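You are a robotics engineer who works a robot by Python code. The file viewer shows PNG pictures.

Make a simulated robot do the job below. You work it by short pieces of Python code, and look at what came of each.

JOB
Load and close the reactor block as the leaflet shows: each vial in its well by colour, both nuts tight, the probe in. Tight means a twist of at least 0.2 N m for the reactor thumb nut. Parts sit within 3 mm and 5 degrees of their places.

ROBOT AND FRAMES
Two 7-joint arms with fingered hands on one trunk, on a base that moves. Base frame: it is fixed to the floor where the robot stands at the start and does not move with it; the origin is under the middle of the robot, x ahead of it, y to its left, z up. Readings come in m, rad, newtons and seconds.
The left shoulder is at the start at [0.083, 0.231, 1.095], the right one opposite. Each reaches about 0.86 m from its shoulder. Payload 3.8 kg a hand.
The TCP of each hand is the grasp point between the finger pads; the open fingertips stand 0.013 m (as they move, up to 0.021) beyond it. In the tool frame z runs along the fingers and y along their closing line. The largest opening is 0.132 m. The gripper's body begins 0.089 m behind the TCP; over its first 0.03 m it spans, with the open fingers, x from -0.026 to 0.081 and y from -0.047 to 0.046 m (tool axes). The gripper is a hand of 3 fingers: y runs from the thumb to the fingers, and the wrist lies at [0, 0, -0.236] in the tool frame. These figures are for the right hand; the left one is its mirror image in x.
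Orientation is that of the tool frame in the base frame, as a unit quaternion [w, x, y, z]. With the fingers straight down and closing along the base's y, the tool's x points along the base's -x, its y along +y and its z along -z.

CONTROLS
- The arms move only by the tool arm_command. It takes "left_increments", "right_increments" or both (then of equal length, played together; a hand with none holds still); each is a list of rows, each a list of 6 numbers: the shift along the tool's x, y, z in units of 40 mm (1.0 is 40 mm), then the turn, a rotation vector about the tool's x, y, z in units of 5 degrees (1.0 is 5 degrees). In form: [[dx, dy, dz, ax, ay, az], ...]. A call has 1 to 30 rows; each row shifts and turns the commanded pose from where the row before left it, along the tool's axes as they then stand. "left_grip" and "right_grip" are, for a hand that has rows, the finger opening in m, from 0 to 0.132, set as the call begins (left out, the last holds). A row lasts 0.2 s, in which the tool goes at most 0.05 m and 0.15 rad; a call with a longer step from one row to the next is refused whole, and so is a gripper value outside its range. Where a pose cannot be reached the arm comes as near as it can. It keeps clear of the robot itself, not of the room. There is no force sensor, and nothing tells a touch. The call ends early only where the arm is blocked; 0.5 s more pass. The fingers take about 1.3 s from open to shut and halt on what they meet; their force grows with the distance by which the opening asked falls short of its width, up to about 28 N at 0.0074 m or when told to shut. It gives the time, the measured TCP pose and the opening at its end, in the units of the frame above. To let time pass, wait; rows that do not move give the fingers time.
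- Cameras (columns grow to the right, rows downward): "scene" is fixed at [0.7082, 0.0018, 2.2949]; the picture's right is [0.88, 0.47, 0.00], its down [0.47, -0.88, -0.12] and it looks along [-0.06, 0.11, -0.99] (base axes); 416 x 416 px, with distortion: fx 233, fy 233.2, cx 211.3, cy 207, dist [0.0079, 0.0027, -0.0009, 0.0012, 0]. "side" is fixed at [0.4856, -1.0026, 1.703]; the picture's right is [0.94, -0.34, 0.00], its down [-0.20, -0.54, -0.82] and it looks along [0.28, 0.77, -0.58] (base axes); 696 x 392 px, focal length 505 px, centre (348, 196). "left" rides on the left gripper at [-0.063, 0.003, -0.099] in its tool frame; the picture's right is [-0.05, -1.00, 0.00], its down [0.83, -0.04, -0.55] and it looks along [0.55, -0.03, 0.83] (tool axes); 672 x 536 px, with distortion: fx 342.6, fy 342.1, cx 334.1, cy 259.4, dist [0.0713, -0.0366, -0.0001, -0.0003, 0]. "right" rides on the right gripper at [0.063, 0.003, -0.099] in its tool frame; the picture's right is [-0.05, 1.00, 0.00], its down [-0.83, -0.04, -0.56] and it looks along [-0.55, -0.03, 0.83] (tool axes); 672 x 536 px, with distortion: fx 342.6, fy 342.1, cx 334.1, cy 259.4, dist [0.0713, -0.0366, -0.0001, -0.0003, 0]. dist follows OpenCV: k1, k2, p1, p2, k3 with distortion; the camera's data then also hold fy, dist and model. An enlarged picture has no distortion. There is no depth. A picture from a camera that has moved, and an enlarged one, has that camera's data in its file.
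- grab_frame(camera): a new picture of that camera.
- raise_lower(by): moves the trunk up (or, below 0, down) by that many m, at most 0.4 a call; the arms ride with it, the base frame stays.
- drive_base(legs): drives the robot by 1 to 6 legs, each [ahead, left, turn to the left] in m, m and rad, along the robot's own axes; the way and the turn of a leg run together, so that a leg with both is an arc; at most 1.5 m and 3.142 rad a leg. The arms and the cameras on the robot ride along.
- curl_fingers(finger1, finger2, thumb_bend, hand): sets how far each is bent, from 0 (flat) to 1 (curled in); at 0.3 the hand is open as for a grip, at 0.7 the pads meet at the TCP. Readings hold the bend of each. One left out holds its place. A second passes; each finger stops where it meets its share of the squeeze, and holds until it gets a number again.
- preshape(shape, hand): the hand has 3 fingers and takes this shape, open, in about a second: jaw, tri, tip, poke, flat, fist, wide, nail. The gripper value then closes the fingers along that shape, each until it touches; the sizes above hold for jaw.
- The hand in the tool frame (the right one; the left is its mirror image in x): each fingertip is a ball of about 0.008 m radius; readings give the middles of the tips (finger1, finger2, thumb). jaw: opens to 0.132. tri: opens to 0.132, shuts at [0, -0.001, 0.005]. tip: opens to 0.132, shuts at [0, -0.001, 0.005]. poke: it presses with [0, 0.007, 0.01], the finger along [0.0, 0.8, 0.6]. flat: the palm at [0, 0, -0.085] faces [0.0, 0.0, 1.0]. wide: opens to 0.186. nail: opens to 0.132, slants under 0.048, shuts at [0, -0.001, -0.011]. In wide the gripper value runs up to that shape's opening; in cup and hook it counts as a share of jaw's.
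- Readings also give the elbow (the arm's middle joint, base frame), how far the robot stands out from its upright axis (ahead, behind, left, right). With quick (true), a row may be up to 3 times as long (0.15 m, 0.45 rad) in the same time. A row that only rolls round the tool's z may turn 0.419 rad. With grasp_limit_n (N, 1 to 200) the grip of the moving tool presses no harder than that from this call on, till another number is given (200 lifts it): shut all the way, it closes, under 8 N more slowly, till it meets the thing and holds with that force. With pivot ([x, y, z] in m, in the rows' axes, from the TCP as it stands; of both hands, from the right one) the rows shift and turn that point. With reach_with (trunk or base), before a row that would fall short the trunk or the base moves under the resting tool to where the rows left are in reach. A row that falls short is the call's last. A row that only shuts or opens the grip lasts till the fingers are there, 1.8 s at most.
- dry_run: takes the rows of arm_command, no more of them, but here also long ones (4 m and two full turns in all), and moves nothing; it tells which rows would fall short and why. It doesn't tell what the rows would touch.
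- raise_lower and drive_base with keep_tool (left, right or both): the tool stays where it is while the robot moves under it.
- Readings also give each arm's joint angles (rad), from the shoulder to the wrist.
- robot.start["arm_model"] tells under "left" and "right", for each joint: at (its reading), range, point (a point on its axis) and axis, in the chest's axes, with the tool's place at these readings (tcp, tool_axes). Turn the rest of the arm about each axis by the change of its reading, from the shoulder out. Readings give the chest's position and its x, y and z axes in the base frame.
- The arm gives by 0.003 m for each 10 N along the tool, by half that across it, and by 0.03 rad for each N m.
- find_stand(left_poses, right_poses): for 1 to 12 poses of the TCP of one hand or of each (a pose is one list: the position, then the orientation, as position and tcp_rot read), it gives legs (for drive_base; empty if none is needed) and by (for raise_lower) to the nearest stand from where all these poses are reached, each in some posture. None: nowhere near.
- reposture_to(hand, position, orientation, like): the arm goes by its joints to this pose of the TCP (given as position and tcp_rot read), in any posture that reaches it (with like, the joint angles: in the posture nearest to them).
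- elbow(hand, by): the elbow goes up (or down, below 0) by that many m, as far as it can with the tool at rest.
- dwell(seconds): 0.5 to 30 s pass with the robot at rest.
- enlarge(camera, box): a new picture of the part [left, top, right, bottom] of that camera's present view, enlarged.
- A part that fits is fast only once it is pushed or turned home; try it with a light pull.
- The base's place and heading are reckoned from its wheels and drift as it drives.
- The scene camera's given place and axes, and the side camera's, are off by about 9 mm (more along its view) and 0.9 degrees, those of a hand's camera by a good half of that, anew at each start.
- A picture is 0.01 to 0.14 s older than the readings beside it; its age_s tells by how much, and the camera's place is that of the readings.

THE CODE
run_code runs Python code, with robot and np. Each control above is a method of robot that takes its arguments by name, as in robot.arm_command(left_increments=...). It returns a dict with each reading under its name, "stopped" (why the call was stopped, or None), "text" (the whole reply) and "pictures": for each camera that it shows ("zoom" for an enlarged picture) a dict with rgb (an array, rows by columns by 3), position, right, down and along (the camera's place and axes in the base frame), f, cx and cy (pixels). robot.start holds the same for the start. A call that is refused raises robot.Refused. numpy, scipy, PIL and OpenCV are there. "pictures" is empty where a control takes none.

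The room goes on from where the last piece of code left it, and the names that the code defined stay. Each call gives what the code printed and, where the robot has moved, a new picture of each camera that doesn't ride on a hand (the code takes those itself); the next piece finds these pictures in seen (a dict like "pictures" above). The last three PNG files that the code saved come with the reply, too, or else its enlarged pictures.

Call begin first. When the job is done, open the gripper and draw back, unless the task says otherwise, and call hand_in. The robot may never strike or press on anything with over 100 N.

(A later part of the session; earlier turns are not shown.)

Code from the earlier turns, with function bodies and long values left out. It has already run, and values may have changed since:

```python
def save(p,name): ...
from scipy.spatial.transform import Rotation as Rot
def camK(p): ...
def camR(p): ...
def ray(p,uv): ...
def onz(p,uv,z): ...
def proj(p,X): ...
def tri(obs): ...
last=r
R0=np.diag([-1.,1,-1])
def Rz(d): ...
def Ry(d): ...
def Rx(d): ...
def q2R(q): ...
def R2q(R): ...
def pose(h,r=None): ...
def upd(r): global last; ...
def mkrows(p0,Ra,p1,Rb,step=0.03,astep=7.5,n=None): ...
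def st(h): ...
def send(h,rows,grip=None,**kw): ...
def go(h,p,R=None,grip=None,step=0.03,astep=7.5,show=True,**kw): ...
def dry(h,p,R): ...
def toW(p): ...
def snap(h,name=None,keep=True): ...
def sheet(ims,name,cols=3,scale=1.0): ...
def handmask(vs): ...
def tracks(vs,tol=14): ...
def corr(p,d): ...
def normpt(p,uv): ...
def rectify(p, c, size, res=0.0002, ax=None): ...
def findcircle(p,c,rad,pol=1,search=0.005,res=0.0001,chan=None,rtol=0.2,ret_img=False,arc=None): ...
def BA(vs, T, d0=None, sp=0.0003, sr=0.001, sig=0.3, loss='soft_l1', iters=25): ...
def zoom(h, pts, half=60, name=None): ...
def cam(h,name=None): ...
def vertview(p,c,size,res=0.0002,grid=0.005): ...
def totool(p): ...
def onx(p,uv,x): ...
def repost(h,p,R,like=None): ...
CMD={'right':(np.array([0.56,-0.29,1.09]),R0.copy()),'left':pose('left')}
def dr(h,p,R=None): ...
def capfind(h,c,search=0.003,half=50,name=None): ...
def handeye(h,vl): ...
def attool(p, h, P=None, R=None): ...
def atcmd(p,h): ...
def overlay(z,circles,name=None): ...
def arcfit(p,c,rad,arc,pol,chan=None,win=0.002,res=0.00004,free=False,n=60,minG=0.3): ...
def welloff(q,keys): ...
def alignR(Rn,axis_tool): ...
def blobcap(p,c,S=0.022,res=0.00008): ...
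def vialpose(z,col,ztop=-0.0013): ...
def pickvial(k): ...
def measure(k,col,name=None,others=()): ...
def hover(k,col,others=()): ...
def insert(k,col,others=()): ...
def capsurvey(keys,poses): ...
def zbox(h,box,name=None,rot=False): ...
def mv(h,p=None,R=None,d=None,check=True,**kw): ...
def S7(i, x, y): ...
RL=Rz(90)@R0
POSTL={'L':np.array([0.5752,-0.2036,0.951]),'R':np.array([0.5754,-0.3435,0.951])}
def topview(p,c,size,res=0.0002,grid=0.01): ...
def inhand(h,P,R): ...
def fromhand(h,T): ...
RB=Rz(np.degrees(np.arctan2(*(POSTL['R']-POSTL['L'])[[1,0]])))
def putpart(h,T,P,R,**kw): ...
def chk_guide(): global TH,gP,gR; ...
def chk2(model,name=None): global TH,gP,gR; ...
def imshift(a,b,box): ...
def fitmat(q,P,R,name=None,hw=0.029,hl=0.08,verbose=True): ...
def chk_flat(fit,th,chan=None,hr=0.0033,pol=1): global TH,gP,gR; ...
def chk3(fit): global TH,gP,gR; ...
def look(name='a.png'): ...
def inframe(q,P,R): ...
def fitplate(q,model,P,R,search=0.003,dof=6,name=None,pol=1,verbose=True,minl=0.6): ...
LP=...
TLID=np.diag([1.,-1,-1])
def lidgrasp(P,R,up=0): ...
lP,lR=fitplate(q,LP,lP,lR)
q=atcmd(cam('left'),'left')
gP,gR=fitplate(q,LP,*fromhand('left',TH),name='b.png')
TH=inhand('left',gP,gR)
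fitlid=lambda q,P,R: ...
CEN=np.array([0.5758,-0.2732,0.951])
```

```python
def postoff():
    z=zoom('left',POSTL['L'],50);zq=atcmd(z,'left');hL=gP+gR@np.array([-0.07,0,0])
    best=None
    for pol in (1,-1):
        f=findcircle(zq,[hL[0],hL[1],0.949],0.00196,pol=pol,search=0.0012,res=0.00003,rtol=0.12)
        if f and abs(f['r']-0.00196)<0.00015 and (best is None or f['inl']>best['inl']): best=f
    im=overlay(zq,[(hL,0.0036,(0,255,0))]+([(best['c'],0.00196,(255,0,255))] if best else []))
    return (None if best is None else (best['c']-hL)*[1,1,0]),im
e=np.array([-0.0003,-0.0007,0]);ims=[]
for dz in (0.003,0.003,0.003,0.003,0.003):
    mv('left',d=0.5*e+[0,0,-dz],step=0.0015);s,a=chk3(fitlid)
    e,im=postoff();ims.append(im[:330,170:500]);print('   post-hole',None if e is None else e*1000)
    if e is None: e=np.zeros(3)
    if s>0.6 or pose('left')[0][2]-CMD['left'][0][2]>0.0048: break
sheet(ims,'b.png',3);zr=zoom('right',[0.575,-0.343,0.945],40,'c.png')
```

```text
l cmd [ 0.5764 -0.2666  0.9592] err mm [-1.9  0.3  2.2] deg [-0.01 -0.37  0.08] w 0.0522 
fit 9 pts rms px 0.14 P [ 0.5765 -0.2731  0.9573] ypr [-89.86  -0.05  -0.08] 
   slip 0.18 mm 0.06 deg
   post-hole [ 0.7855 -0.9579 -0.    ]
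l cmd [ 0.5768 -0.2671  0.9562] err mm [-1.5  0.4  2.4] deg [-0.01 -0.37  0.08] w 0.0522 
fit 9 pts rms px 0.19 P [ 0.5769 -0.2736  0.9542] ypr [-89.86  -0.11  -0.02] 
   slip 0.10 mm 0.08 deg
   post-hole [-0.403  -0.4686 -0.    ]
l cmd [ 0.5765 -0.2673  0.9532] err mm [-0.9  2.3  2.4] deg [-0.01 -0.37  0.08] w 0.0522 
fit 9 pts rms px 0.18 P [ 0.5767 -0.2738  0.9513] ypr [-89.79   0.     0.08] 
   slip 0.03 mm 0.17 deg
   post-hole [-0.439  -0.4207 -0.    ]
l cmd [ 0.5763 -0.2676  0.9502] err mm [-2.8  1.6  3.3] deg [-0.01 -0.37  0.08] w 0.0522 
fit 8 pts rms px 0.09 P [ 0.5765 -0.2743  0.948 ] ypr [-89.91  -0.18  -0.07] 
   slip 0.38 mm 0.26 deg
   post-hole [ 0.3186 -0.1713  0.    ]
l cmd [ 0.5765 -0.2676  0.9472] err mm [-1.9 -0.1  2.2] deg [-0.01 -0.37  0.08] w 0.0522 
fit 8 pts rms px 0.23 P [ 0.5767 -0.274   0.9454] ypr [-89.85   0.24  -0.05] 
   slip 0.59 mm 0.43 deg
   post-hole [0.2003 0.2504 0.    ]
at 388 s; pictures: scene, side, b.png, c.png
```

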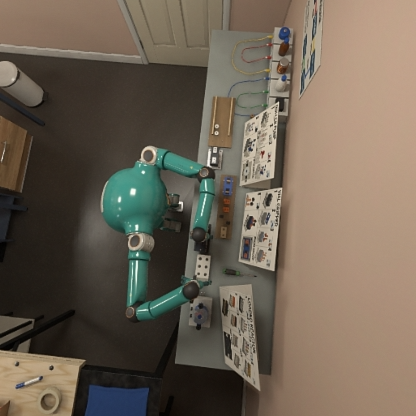

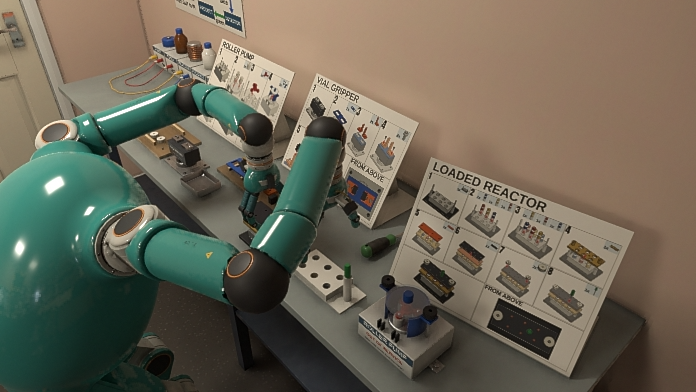

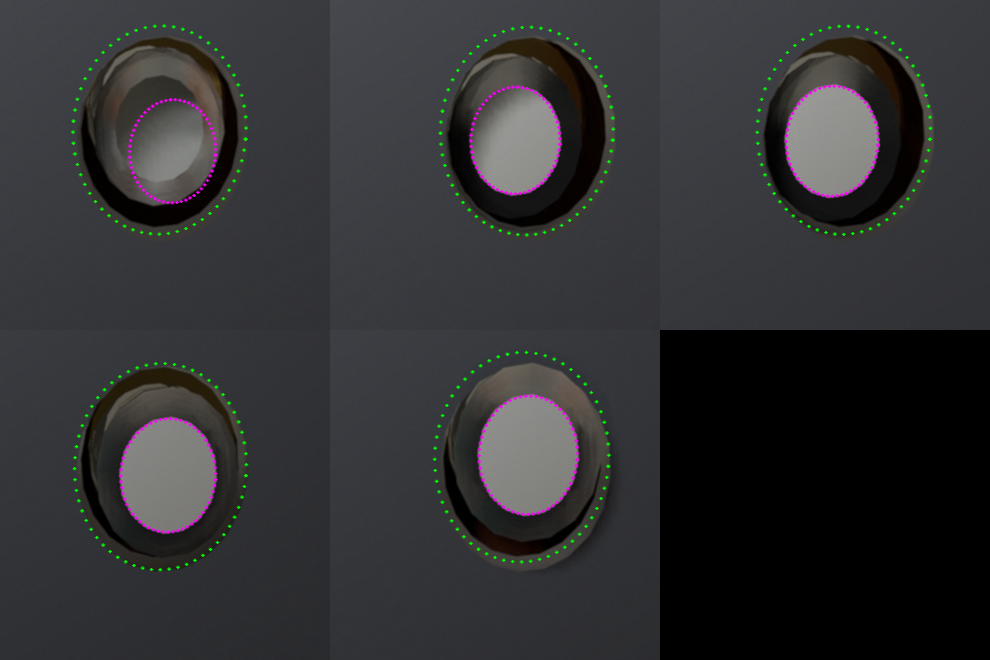

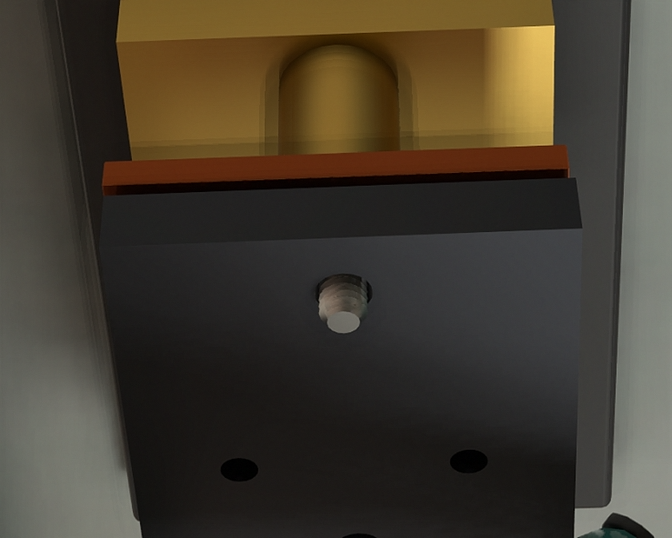

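```python
mv('left',d=[0.0002,0,-0.0013])
mv('left',grip=0.072);mv('left',n=1);zr1=zoom('right',[0.575,-0.343,0.945],40,'a.png')
mv('left',d=[0,0,0.03],step=0.01,show=False)
mv('left',[0.575,-0.25,0.99],RL);mv('left',n=1)
p=cam('left','b.png');q=atcmd(p,'left');lP,lR=fitplate(q,LP[:7],np.array([0.5765,-0.274,0.943]),RB,minl=0.5)
z=zbox('side',[225,185,345,285],'c.png')
```

```text
l cmd [ 0.5767 -0.2676  0.9459] err mm [-1.6  0.2  2.4] deg [-0.01 -0.37  0.08] w 0.0522 
l cmd [ 0.5767 -0.2676  0.9459] err mm [-1.5  0.2  2.4] deg [-0.01 -0.37  0.08] w 0.0711 
l cmd [ 0.5767 -0.2676  0.9459] err mm [-1.5  0.2  2.4] deg [-0.01 -0.37  0.08] w 0.071 
l cmd [ 0.575 -0.25   0.99 ] err mm [-1.7  1.4  3.9] deg [-0.38  0.16  0.24] w 0.0711 
l cmd [ 0.575 -0.25   0.99 ] err mm [-1.6  0.9  3.6] deg [-0.22  0.13  0.34] w 0.0711 
fit 7 pts rms px 0.36 P [ 0.5769 -0.2738  0.9429] ypr [-90.21   0.63   0.17]
at 392 s; pictures: scene, side, a.png, b.png, c.png
```

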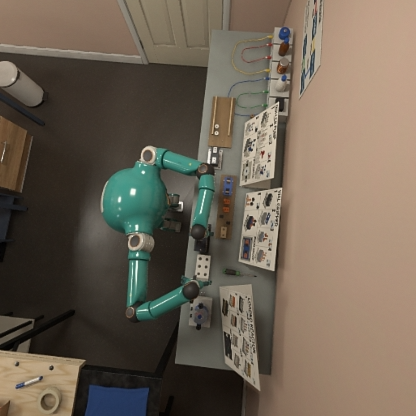

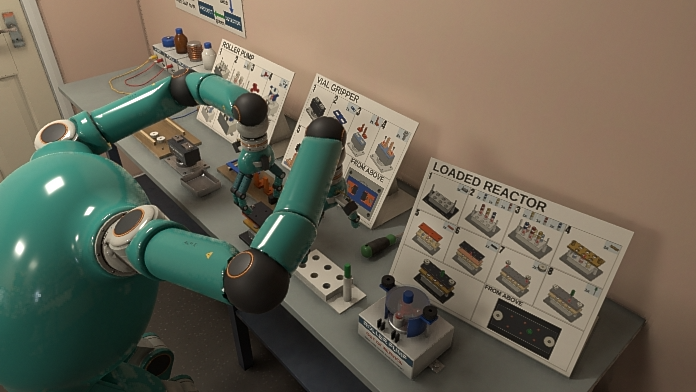

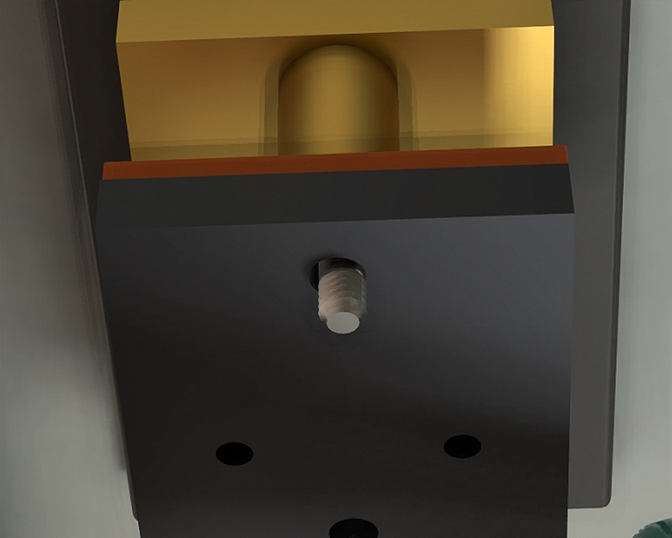

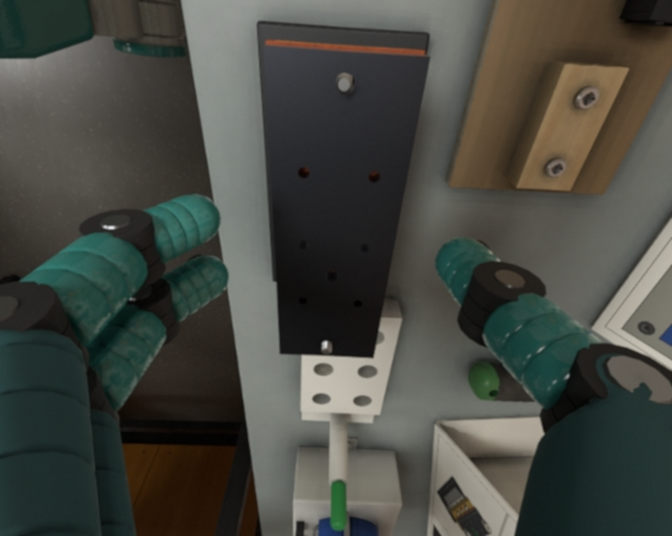

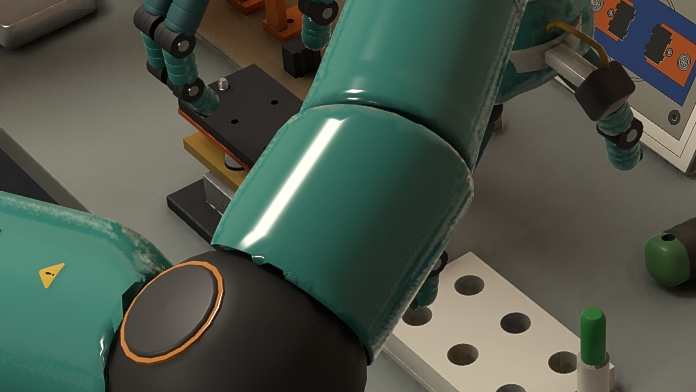

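```python
mv('left',[0.575,-0.20,1.03],RL,show=False)
upd(robot.preshape(shape='tri',hand='left'))
mv('left',[0.60,0.10,1.03],RL,show=False,grip=0.034)
mv('left',[0.60,0.37,1.01],R0,show=False)
RN=Rz(-40)@R0
N2=np.array([0.5967,0.392,0.8865])
mv('left',N2+[0,0,0.07],RN);mv('left',n=1);st('left')
zA=atcmd(zoom('left',N2,70,'a.png'),'left')
mv('left',N2+[0,0,0.025],RN,step=0.015);mv('left',n=1);print(last['left_fingertips'])
zB=atcmd(zoom('left',N2,70,'b.png'),'left')
for z in (zA,zB):
    f=findcircle(z,N2,0.003,search=0.004);g=findcircle(z,f['c'],0.0127,pol=-1,search=0.001,rtol=0.1);print(f,g)
p=cam('left','c.png')
```

```text
l cmd [0.5967 0.392  0.9565] err mm [-1.7  1.2  1.4] deg [-0.08 -0.35 -0.06] w 0.034 
l cmd [0.5967 0.392  0.9565] err mm [-1.5  0.9  1.2] deg [-0.08 -0.35  0.05] w 0.034 
left p [0.5952 0.3929 0.9577] yaw,pitch,roll [-39.95  -0.35  -0.08] w 0.034 q [1.695, 2.037, -1.15, 1.827, -1.232, 1.581, -2.014] t 401.5
l cmd [0.5967 0.392  0.9115] err mm [-0.9  1.3  1.5] deg [-0.18 -0.29  0.16] w 0.034 
l cmd [0.5967 0.392  0.9115] err mm [-1.1  1.3  1.8] deg [-0.18 -0.29  0.16] w 0.034 
[[-0.0123, 0.025, 0.0058], [0.0123, 0.0252, 0.0042], [0.0004, -0.0257, 0.0027]]
{'c': array([0.597 , 0.3922, 0.8865]), 'r': np.float64(0.003345802550063502), 'rms': 2.9127832497216085e-05, 'inl': np.float64(1.0), 'uv': array([330.4585, 281.7743])} {'c': array([0.597 , 0.3922, 0.8865]), 'r': np.float64(0.012993656425809888), 'rms': 9.225792204885293e-05, 'inl': np.float64(0.8611111111111112), 'uv': array([330.5704, 281.9908])}
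{'c': array([0.5969, 0.3923, 0.8865]), 'r': np.float64(0.0033485322249917943), 'rms': 3.0659244425466594e-05, 'inl': np.float64(1.0), 'uv': array([337.1726, 292.2014])} {'c': array([0.5968, 0.3923, 0.8865]), 'r': np.float64(0.0129524506227152), 'rms': 7.098097545089565e-05, 'inl': np.float64(0.6944444444444444), 'uv': array([337.438 , 292.6033])}
at 403 s; pictures: scene, side, a.png, b.png, c.png
```

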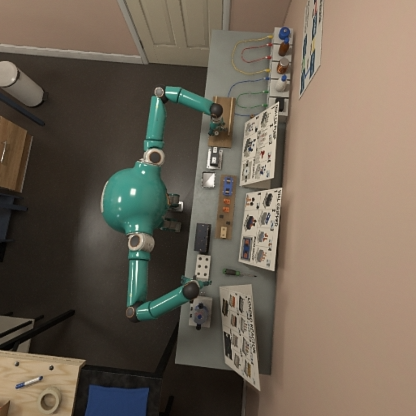

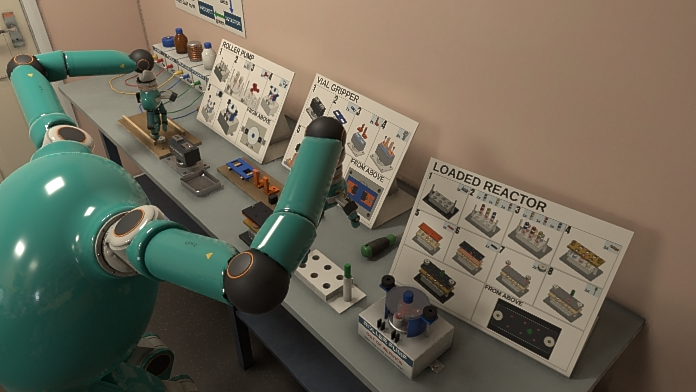

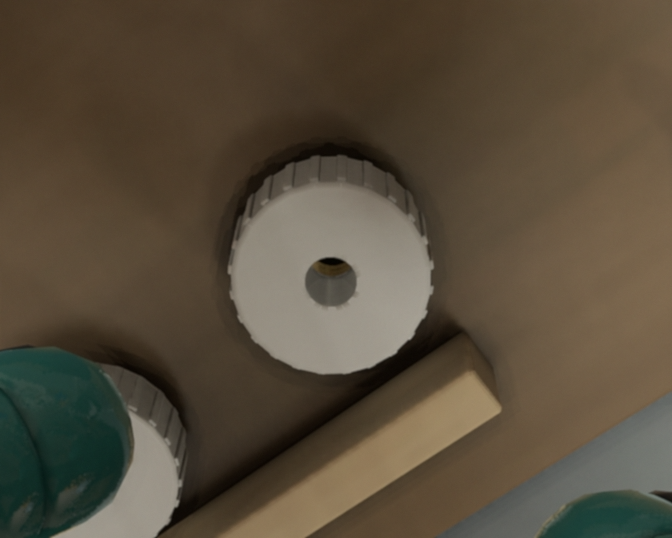

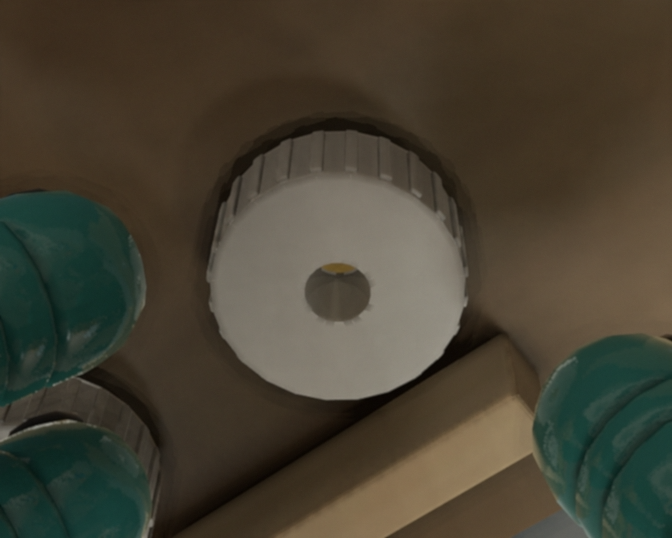

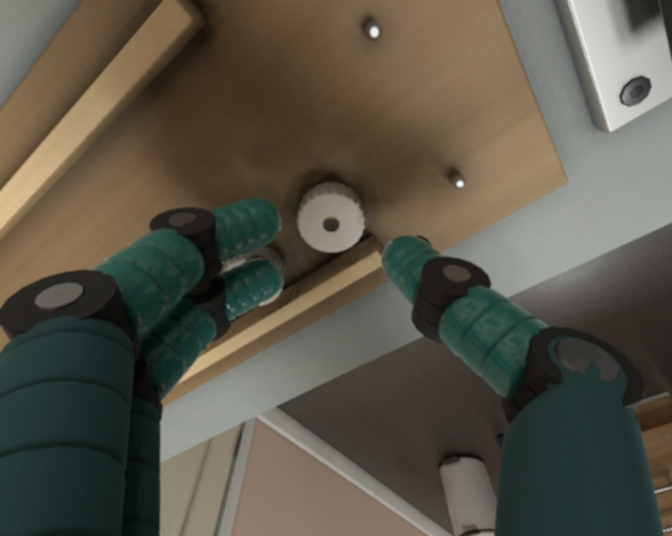

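```python
def nutfit(h,c,name=None,half=60,search=0.003):
    z=atcmd(zoom(h,c,half),h)
    f=findcircle(z,c,0.00335,search=search,res=0.00005)
    g=findcircle(z,f['c'],0.0129,pol=-1,search=0.0006,rtol=0.08)
    # depth from the hole's apparent size
    k=0.00335/f['r'];C=z['position']+(f['c']-z['position'])*k
    p,R=CMD[h];print('nut in tool',R.T@(f['c']-p)*1000,'r',round(f['r']*1000,3),round(f['inl'],2),g and round(g['r']*1000,2),'by size',R.T@(C-p)*1000)
    if name: overlay(z,[(f['c'],f['r'],(0,255,0)),(f['c'],0.013,(255,0,255))],name)
    return f['c'],z
def picknut(N,RN):
    c,z=nutfit('left',N)
    mv('left',c+[0,0,0.008]-RN@np.array([0,0.0019,0]),RN,grip=0.031,step=0.008);mv('left',n=1,show=False)
    c,z=nutfit('left',c)
    t=c+[0,0,0.0013]-RN@np.array([0,0.0019,0]);t[:2]=(t[:2]+CMD['left'][0][:2])/2
    mv('left',t,RN,step=0.003)
    c,z=nutfit('left',c,'a.png')
    mv('left',grip=0.0,grasp_limit_n=10);mv('left',n=2);print(last['left_fingertips'])
    c,z=nutfit('left',c);tn=RN.T@(c-CMD['left'][0])
    mv('left',d=[0,0,0.024],step=0.005)
    c,z=nutfit('left',CMD['left'][0]+RN@tn,'b.png');return RN.T@(c-CMD['left'][0])
TN=picknut(np.array([0.5969,0.3923,0.8865]),RN)
p=cam('left','c.png')
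```

```text
nut in tool [ 0.0505  0.2837 25.    ] r 3.351 1.0 12.98 by size [ 0.0367  0.284  24.9744]
l cmd [0.5956 0.3908 0.8945] err mm [0.5 0.9 2.9] deg [-0.18 -0.29  0.16] w 0.0312 
nut in tool [-0.1727  1.0223  8.    ] r 3.362 1.0 13.02 by size [-0.3996  1.025   7.6387]
l cmd [0.5954 0.3904 0.8878] err mm [-0.6  0.8  2.6] deg [-0.18 -0.29  0.16] w 0.0312 
nut in tool [-0.4101  1.7389  1.3   ] r 3.355 1.0 12.96 by size [-0.5103  1.7389  1.1504]
l cmd [0.5954 0.3904 0.8878] err mm [-0.7  0.9  2.7] deg [-0.18 -0.29  0.16] w 0.0171 
l cmd [0.5954 0.3904 0.8878] err mm [-0.7  0.9  2.6] deg [-0.18 -0.29  0.16] w 0.0167 
[[-0.0121, 0.018, 0.0051], [0.0118, 0.0169, 0.0052], [0.0, -0.0161, 0.0033]]
nut in tool [-0.2628  2.6038  1.3   ] r 3.376 1.0 13.15 by size [-0.7551  2.5973  0.5669]
l cmd [0.5954 0.3904 0.9118] err mm [-0.4  1.5  2.1] deg [-0.08 -0.35  0.16] w 0.0167 
nut in tool [-0.2799  2.5824  1.3   ] r 3.376 0.88 13.18 by size [-0.768   2.576   0.5729]
at 408 s; pictures: scene, side, a.png, b.png, c.png
```

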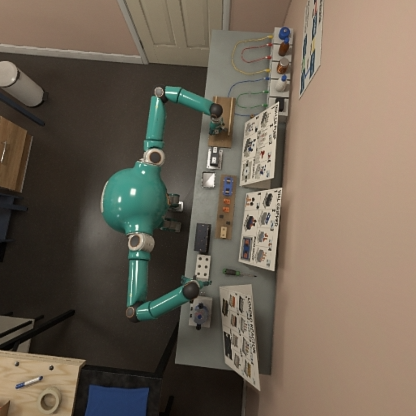

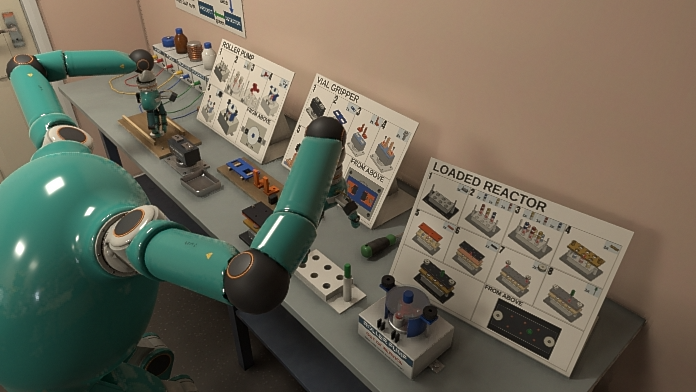

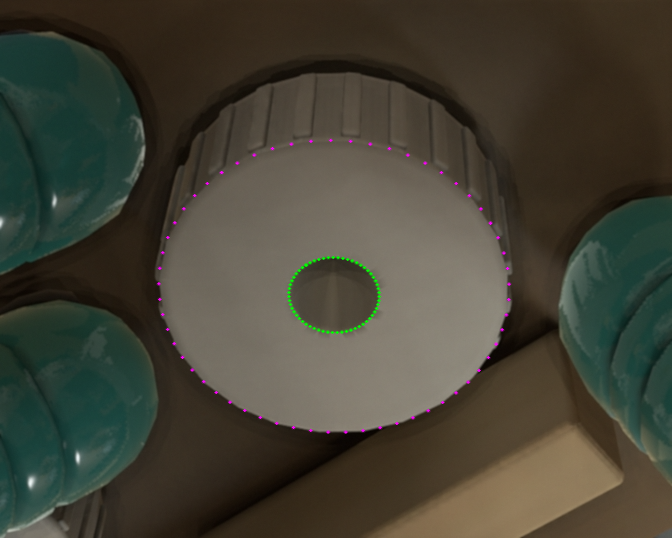

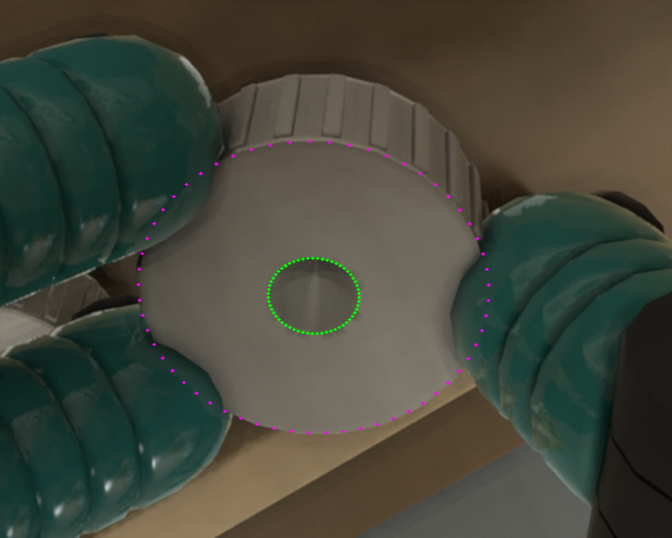

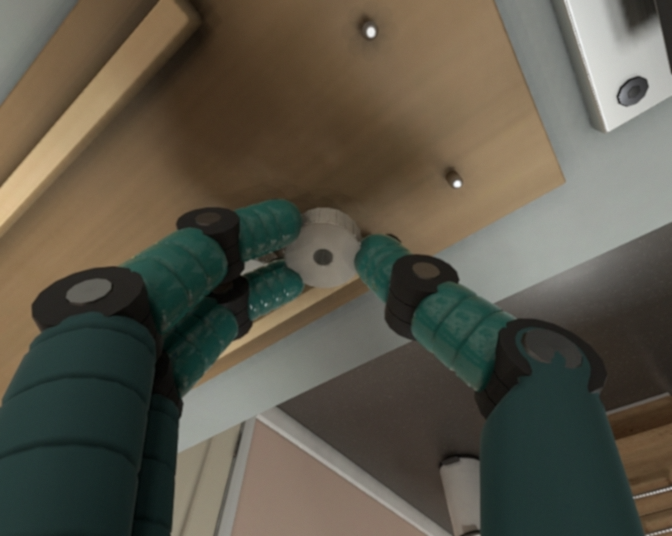

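```python
TN=np.array([-0.0005,0.0026,0.0009])   # nut's top centre in the tool frame
def RY(y): return Rz(y)@R0
mv('left',[0.60,0.37,1.01],RY(0),show=False)
mv('left',[0.59,0.10,1.03],RY(90),show=False)
mv('left',[0.575,-0.25,1.02],RY(150),show=False);st('left')
PR_=np.array([0.5762,-0.3437,0.9485])
mv('left',PR_+[0,0,0.012+0.035]-RY(150)@TN,RY(150));mv('left',n=1);st('left');print([l for l in last['text'].split('\n') if 'allow' in l])
def turnrows(h,deg,dz,piv,step=12):
    # rotate about the vertical through the tool point piv; deg>0 = clockwise from above
    p0,Ra=CMD[h];n=int(np.ceil(abs(deg)/step));C=p0+Ra@piv;rows=[];p,R=p0,Ra
    for i in range(1,n+1):
        Rn=Rz(-deg*i/n)@Ra;pn=C+[0,0,-dz*i/n]-Rn@piv
        rows+=mkrows(p,R,pn,Rn,n=1);p,R=pn,Rn
    return rows,(p,R)
rows,_=turnrows('left',310,0,TN);print(len(rows),robot.dry_run(left_increments=rows)['text'])
p=cam('left','a.png');zl=atcmd(zoom('left',PR_+[0,0,0.015],70,'b.png'),'left');zr=atcmd(zoom('right',PR_+[0,0,0.02],50,'c.png'),'right')
```

```text
left p [ 0.5729 -0.249   1.023 ] yaw,pitch,roll [149.97  -0.25   0.26] w 0.016 q [2.461, 0.36, -1.267, 1.408, -1.18, 1.674, 2.672] t 415.5
l cmd [ 0.5779 -0.3417  0.9964] err mm [-0.4  1.7  1.9] deg [ 0.1  -0.31 -0.03] w 0.016 
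l cmd [ 0.5779 -0.3417  0.9964] err mm [-1.2  2.   3.7] deg [-0.1  -0.21 -0.14] w 0.016 
left p [ 0.5768 -0.3397  1.0001] yaw,pitch,roll [149.86  -0.21  -0.1 ] w 0.016 q [2.51, 0.042, -1.302, 0.96, -1.218, 1.667, 2.529] t 417.1
["left joints allow a turn about the tool's z of: [5.411, -0.524]"]
26 every row is in reach
left fingertips at the last pose, as now bent (base frame): [[0.662, -0.116, 0.995], [0.68, -0.1, 0.995], [0.648, -0.083, 0.996]]
at 417 s; pictures: scene, side, a.png, b.png, c.png
```

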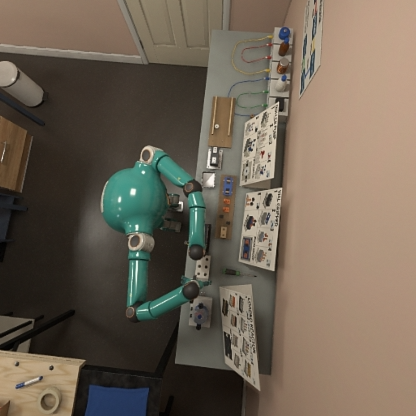

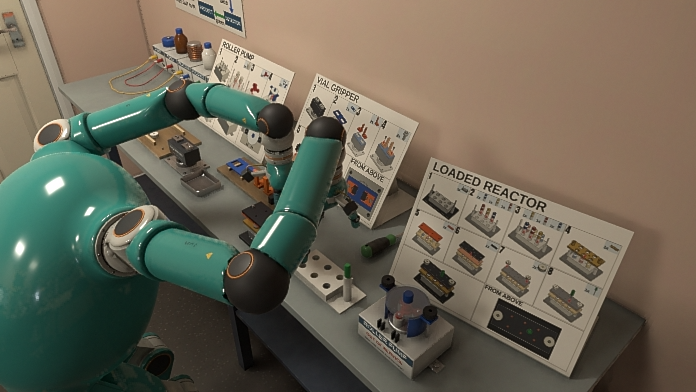

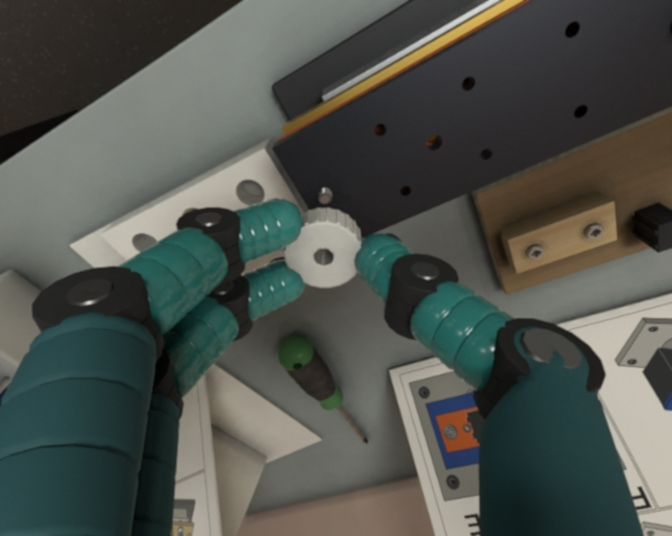

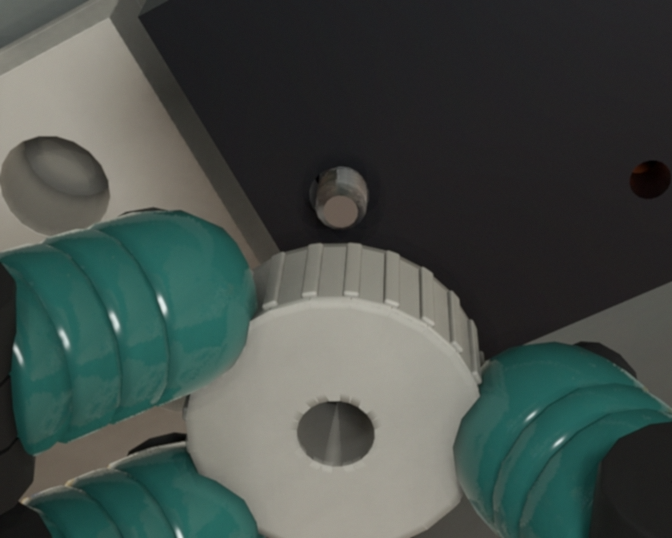

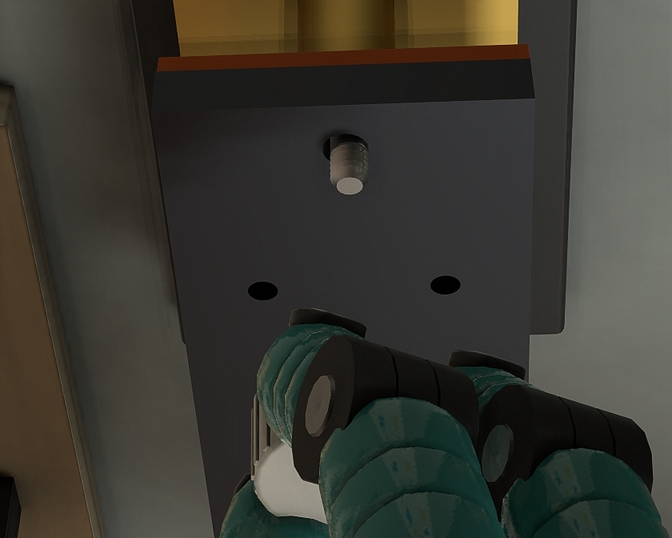

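```python
LP7=[(m,0.0022 if r==0.002 else r) for m,r in LP[:7]]
def lidpose(h,P,R,name=None,half=None,c=None):
    p=cam(h) if half is None else zoom(h,c,half)
    q=atcmd(p,h);P,R=fitplate(q,LP7,P,R,minl=0.5,name=name);return P,R,q
LPo,LRo,qL=lidpose('left',np.array([0.5769,-0.2758,0.9415]),RB,'a.png')
LPr,LRr,qR=lidpose('right',np.array([0.5756,-0.2735,0.944]),RB,'b.png',55,[0.575,-0.30,0.945])
f=findcircle(zl,onz(zl,(341,211),0.9485),0.00196,pol=-1,search=0.001,res=0.00004);print(f)
g=findcircle(zr,onz(zr,(349,186),0.951),0.00196,pol=-1,search=0.001,res=0.00004);print(g)
print('zr lid holes',onz(zr,(262,291),0.944),onz(zr,(445,285),0.944))
cl=inframe(zl,LPo,LRo)
for h_ in (0.006,0.007,0.008): print(h_,onz(cl,f['uv'],h_)*1000)
print(tri([(cl,f['uv']),(inframe(zr,LPr,LRr),g['uv'])]))
```

```text
fit 7 pts rms px 0.15 P [ 0.5764 -0.2754  0.942 ] ypr [-89.71   0.09  -0.42] 
fit 2 pts rms px 0.0 P [ 0.5753 -0.2893  0.9524] ypr [-87.46   0.04  -1.33] 
{'c': array([ 0.5763, -0.3446,  0.9485]), 'r': np.float64(0.001995774274139043), 'rms': 1.3977641879633413e-05, 'inl': np.float64(0.8194444444444444), 'uv': array([340.0898, 211.3772])}
{'c': array([ 0.5753, -0.3424,  0.951 ]), 'r': np.float64(0.001989668040584426), 'rms': 1.878514193186863e-05, 'inl': np.float64(1.0), 'uv': array([349.2446, 185.5977])}
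zr lid holes [ 0.5911 -0.308   0.944 ] [ 0.5608 -0.308   0.944 ]
0.006 [69.3711 -0.2999  6.    ]
0.007 [69.1307 -0.6933  7.    ]
0.008 [68.8903 -1.0866  8.    ]
(array([ 0.0682, -0.003 ,  0.0112]), [0.0006611160266929903, 0.000661116026692993])
at 417 s; pictures: a.png, b.png
```

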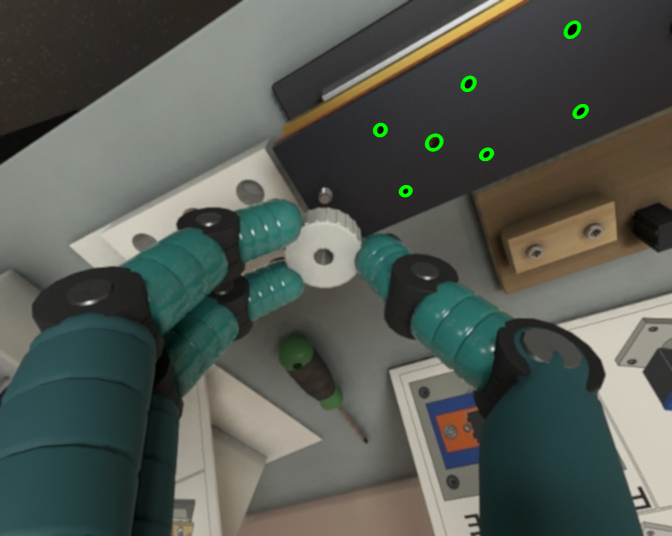

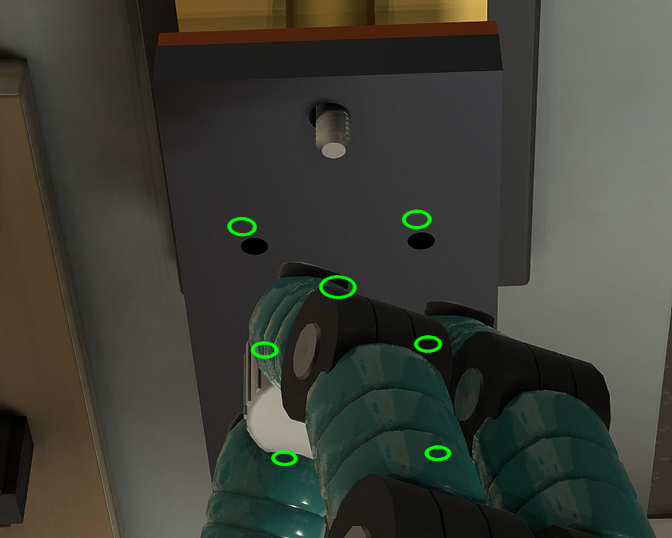

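```python
PRlid=np.array([0.06935,-0.0005,0.0062])
P_,R_=CMD['left']
c,z=nutfit('left',P_+R_@TN,'a.png')
def nutbottom(z,c,R_):
    # find the lower edge on the camera's side
    out=[]
    a=R_@np.array([-1.,0,0]);ang=np.degrees(np.arctan2(-a[0],-a[1]))
    for t in (0.010,0.012):
        f=arcfit(z,c-[0,0,t],0.0131,(ang-25,ang+45),-1,win=0.0012)
        out.append(f and (t,R_.T@(f['c']-c)*1000,f['inl']))
    return out
print(nutbottom(z,c,R_))
print('on board',nutbottom(zB,np.array([0.5969,0.3923,0.8865]),RN))
def aimnut(Plid,yaw,gap,th=0.012):
    tip=LPo+LRo@Plid
    return tip+[0,0,th+gap]-RY(yaw)@TN
mv('left',aimnut(PRlid,170,0.012),RY(170),step=0.012);mv('left',n=1)
LPo,LRo,qL=lidpose('left',LPo,LRo,'b.png');st('left')
print((aimnut(PRlid,170,0.012)-CMD['left'][0])*1000)
```

```text
nut in tool [-0.568   2.4133  0.9   ] r 3.358 1.0 13.06 by size [-0.7227  2.4117  0.6694]
[(0.01, array([-0.133 ,  0.0188, 10.    ]), np.float64(1.0)), (0.012, array([ 0.8184, -0.0193, 12.    ]), np.float64(1.0))]
on board [(0.01, array([-0.1933,  0.0245, 10.    ]), np.float64(1.0)), (0.012, array([ 0.5883, -0.044 , 12.    ]), np.float64(1.0))]
l cmd [ 0.5772 -0.3423  0.973 ] err mm [-1.4  2.1  3.5] deg [ 0.05 -0.25  0.17] w 0.016 
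l cmd [ 0.5772 -0.3423  0.973 ] err mm [-1.5  2.   3.5] deg [ 0.05 -0.25  0.06] w 0.016 
fit 7 pts rms px 0.07 P [ 0.5767 -0.2752  0.942 ] ypr [-89.87  -0.13  -0.33] 
left p [ 0.5758 -0.3403  0.9765] yaw,pitch,roll [170.06  -0.25   0.05] w 0.016 q [2.491, 0.042, -1.353, 0.998, -1.206, 1.611, 2.897] t 418.4
[0.0673 0.2628 0.2564]
at 418 s; pictures: scene, side, a.png, b.png
```

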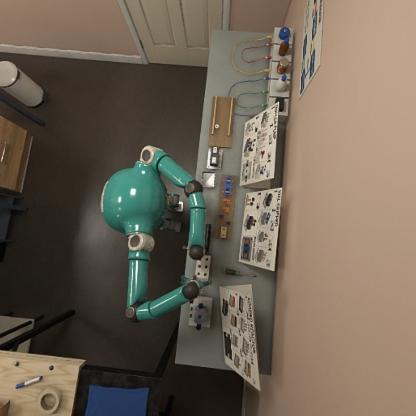

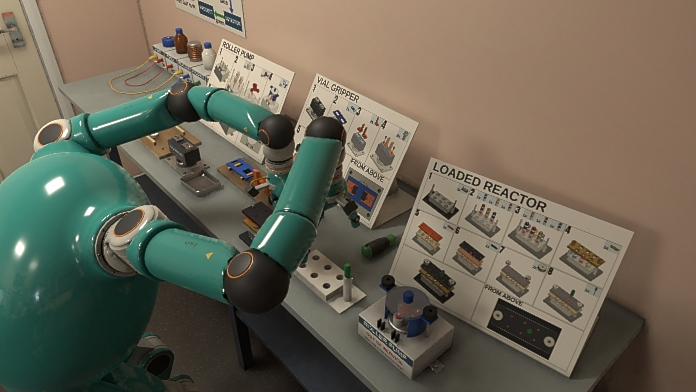

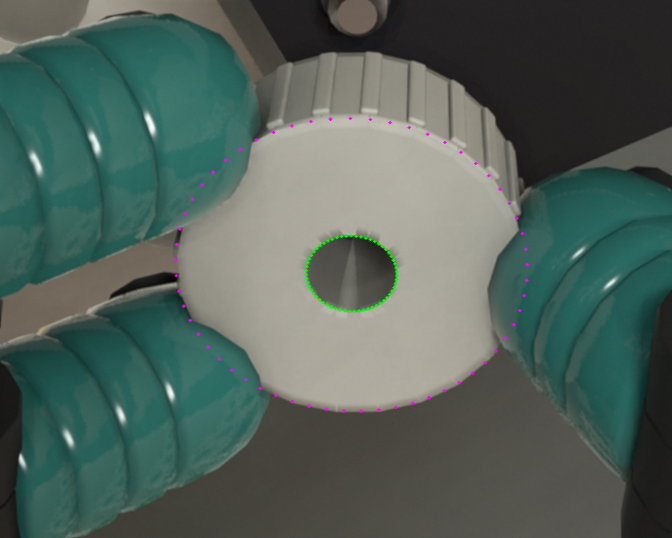

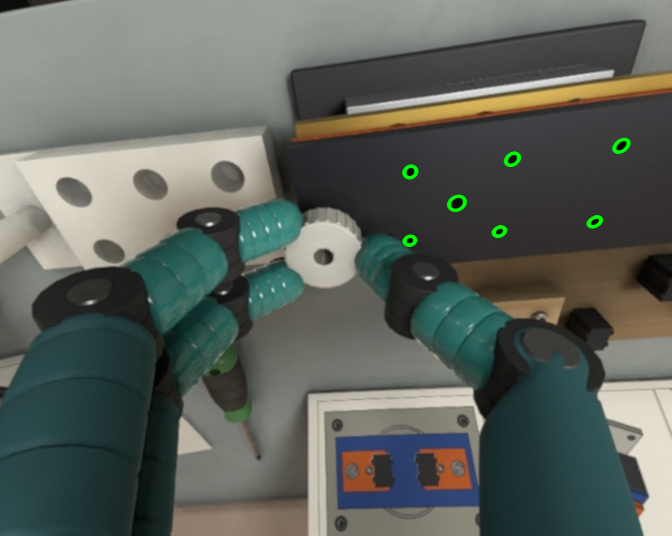

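```python
TN=np.array([-0.00063,0.0024,0.0008])
def nutstate(Plid,name=None):
    global LPo,LRo
    p=cam('left');q=atcmd(p,'left');LPo,LRo=fitplate(q,LP7,LPo,LRo,minl=0.5,verbose=False,search=0.002)
    P_,R_=CMD['left'];z=atcmd(zoom('left',P_+R_@TN,60),'left')
    f=findcircle(z,P_+R_@TN,0.00335,search=0.0015,res=0.00005)
    if name: save(z,name)
    rel=LRo.T@(f['c']-LPo)-Plid
    print('   cmd z %.4f lid z %.4f | nut top rel. tip (lid frame)'%(P_[2],LPo[2]),(rel*1000).round(2),'in tool',(R_.T@(f['c']-P_)*1000).round(2),'r',round(f['r']*1000,3),'lid ypr',Rot.from_matrix(LRo).as_euler('ZYX',degrees=True).round(2))
    return rel
mv('left',aimnut(PRlid,170,0.002),step=0.004,show=False)
for i in range(6):
    rel=nutstate(PRlid)
    e=-(LRo@rel)*[1,1,0]
    mv('left',d=0.5*e+[0,0,-0.0013],show=False)
rel=nutstate(PRlid,'a.png')
zr=zoom('right',[0.575,-0.343,0.955],40,'b.png')
```

```text
cmd z 0.9631 lid z 0.9427 | nut top rel. tip (lid frame) [-0.36 -0.63 13.32] in tool [-0.77  2.18  0.8 ] r 3.318 lid ypr [-89.76  -0.05  -0.48]
   cmd z 0.9618 lid z 0.9417 | nut top rel. tip (lid frame) [-0.16 -0.28 13.16] in tool [-0.4   2.21  0.8 ] r 3.337 lid ypr [-89.81   0.02  -0.38]
   cmd z 0.9605 lid z 0.9402 | nut top rel. tip (lid frame) [ 0.09 -0.44 13.81] in tool [-0.07  2.38  0.8 ] r 3.352 lid ypr [-89.66   0.42  -0.53]
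   cmd z 0.9592 lid z 0.9400 | nut top rel. tip (lid frame) [-0.04  0.19 12.3 ] in tool [0.18 2.27 0.8 ] r 3.362 lid ypr [-89.74   0.06  -0.22]
   cmd z 0.9579 lid z 0.9391 | nut top rel. tip (lid frame) [-0.08  0.42 11.98] in tool [0.37 2.3  0.8 ] r 3.371 lid ypr [-89.8    0.13  -0.44]
   cmd z 0.9566 lid z 0.9383 | nut top rel. tip (lid frame) [-0.05  0.74 11.4 ] in tool [0.57 2.25 0.8 ] r 3.386 lid ypr [-89.81   0.05  -0.39]
   cmd z 0.9553 lid z 0.9374 | nut top rel. tip (lid frame) [-0.03  1.   10.96] in tool [0.79 2.24 0.8 ] r 3.393 lid ypr [-89.83   0.04  -0.48]
at 432 s; pictures: scene, side, a.png, b.png
```

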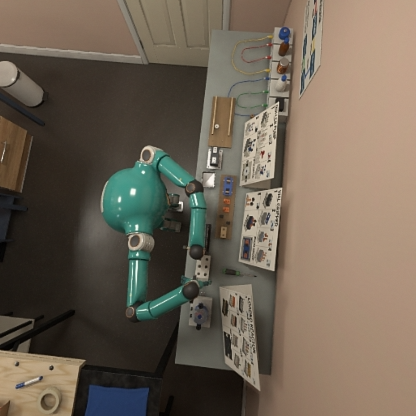

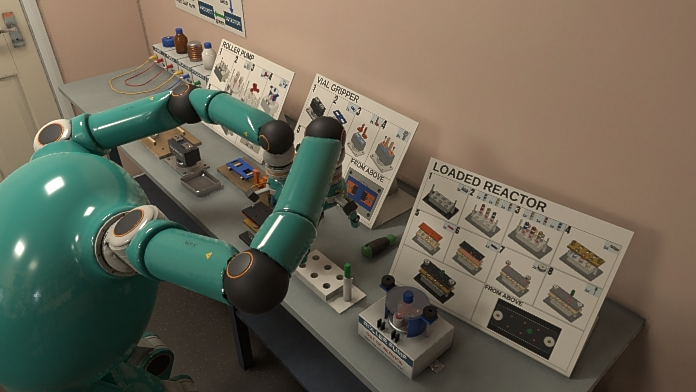

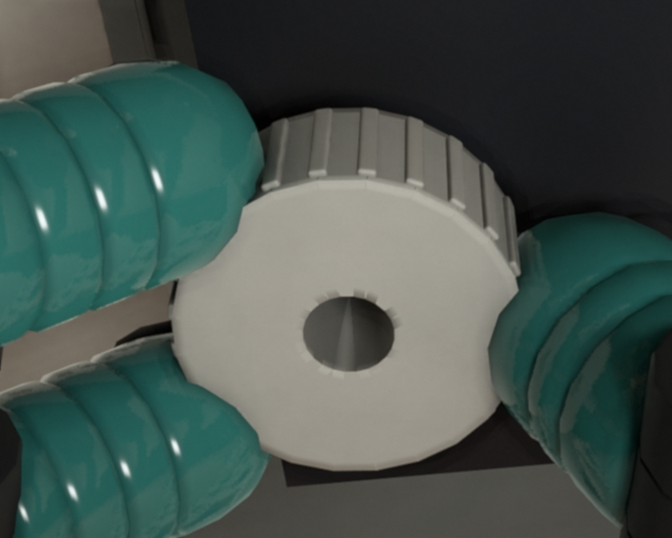

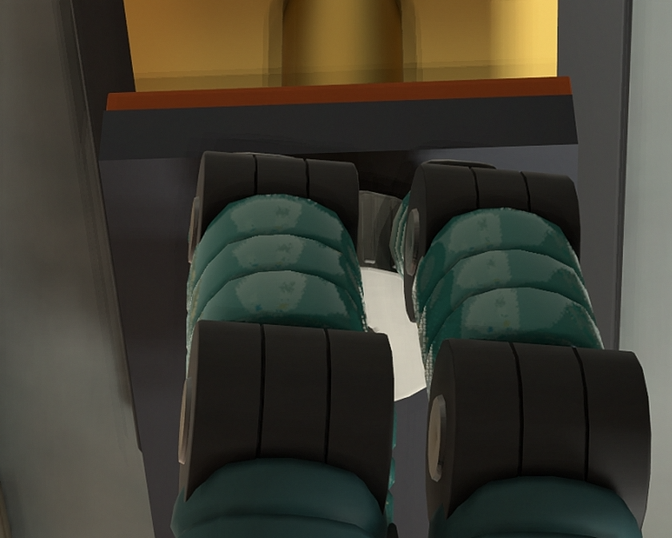

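```python
mv('left',d=[0.0003,0,0.004],show=False);rel=nutstate(PRlid)
mv('left',d=[0,0,0.0015],show=False);rel=nutstate(PRlid,'a.png')
```

```text
cmd z 0.9593 lid z 0.9402 | nut top rel. tip (lid frame) [-0.08  0.31 12.24] in tool [0.26 2.36 0.8 ] r 3.369 lid ypr [-89.79   0.1   -0.35]
   cmd z 0.9608 lid z 0.9417 | nut top rel. tip (lid frame) [-0.14  0.29 12.12] in tool [0.15 2.41 0.8 ] r 3.362 lid ypr [-89.81   0.03  -0.47]
at 440 s; pictures: scene, side, a.png
```

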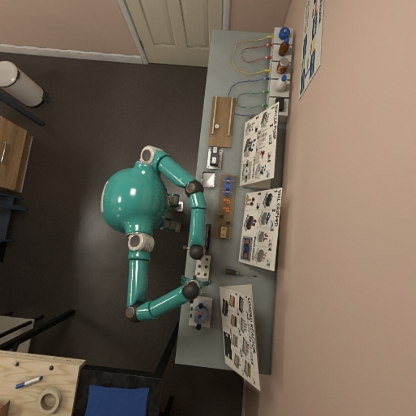

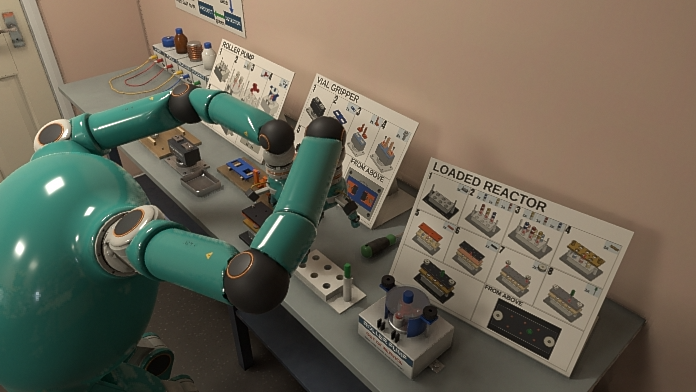

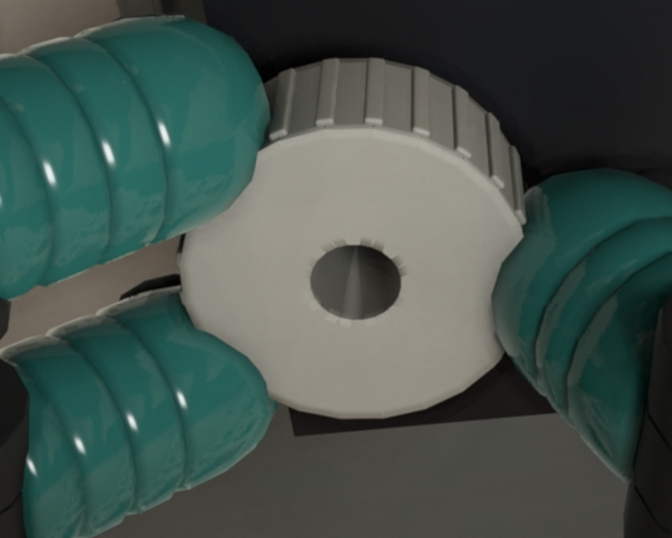

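```python
TN=np.array([-0.00065,0.0024,-0.0004])
def turn(h,deg,dz,piv,step=12,**kw):
    rows,new=turnrows(h,deg,dz,piv,step)
    t=robot.dry_run(**{h+'_increments':rows[:30]})['text']
    if not t.startswith('every row'): raise RuntimeError(t)
    r=send(h,rows,**kw);CMD[h]=new
    pm,Rm=pose(h);er=np.degrees(Rot.from_matrix(Rm@new[1].T).as_rotvec())
    print('turn',deg,'err mm',((pm-new[0])*1000).round(1),'deg',er.round(2),'q7',last[h+'_joint angles'][6],'w',last[h+'_grip_width'])
    if r['stopped'] or 'short' in r['text']: print(r['text']);CMD[h]=pose(h);raise RuntimeError('turn cut short')
    return er
BOXR=[0.575,-0.343,0.955]
ims=[]
mv('left',d=[0,0,-0.0005],show=False)
for deg in (80,120,120):
    turn('left',deg,deg/360*0.001,TN)
    ims.append(zoom('right',BOXR,40));ims.append(cam('left'))
sheet(ims[0::2],'a.png',2);sheet(ims[1::2],'b.png',2)
```

```text
turn 80 err mm [-1.3  1.7  4.5] deg [-0.13 -0.22 -0.42] q7 1.508 w 0.0167
turn 120 err mm [-2.6  2.   4.5] deg [ 0.21 -0.36 -0.26] q7 -0.56 w 0.0164
turn 120 err mm [-1.3  2.2  4.5] deg [-0.11 -0.12 -0.14] q7 -2.637 w 0.0163
at 455 s; pictures: scene, side, a.png, b.png
```

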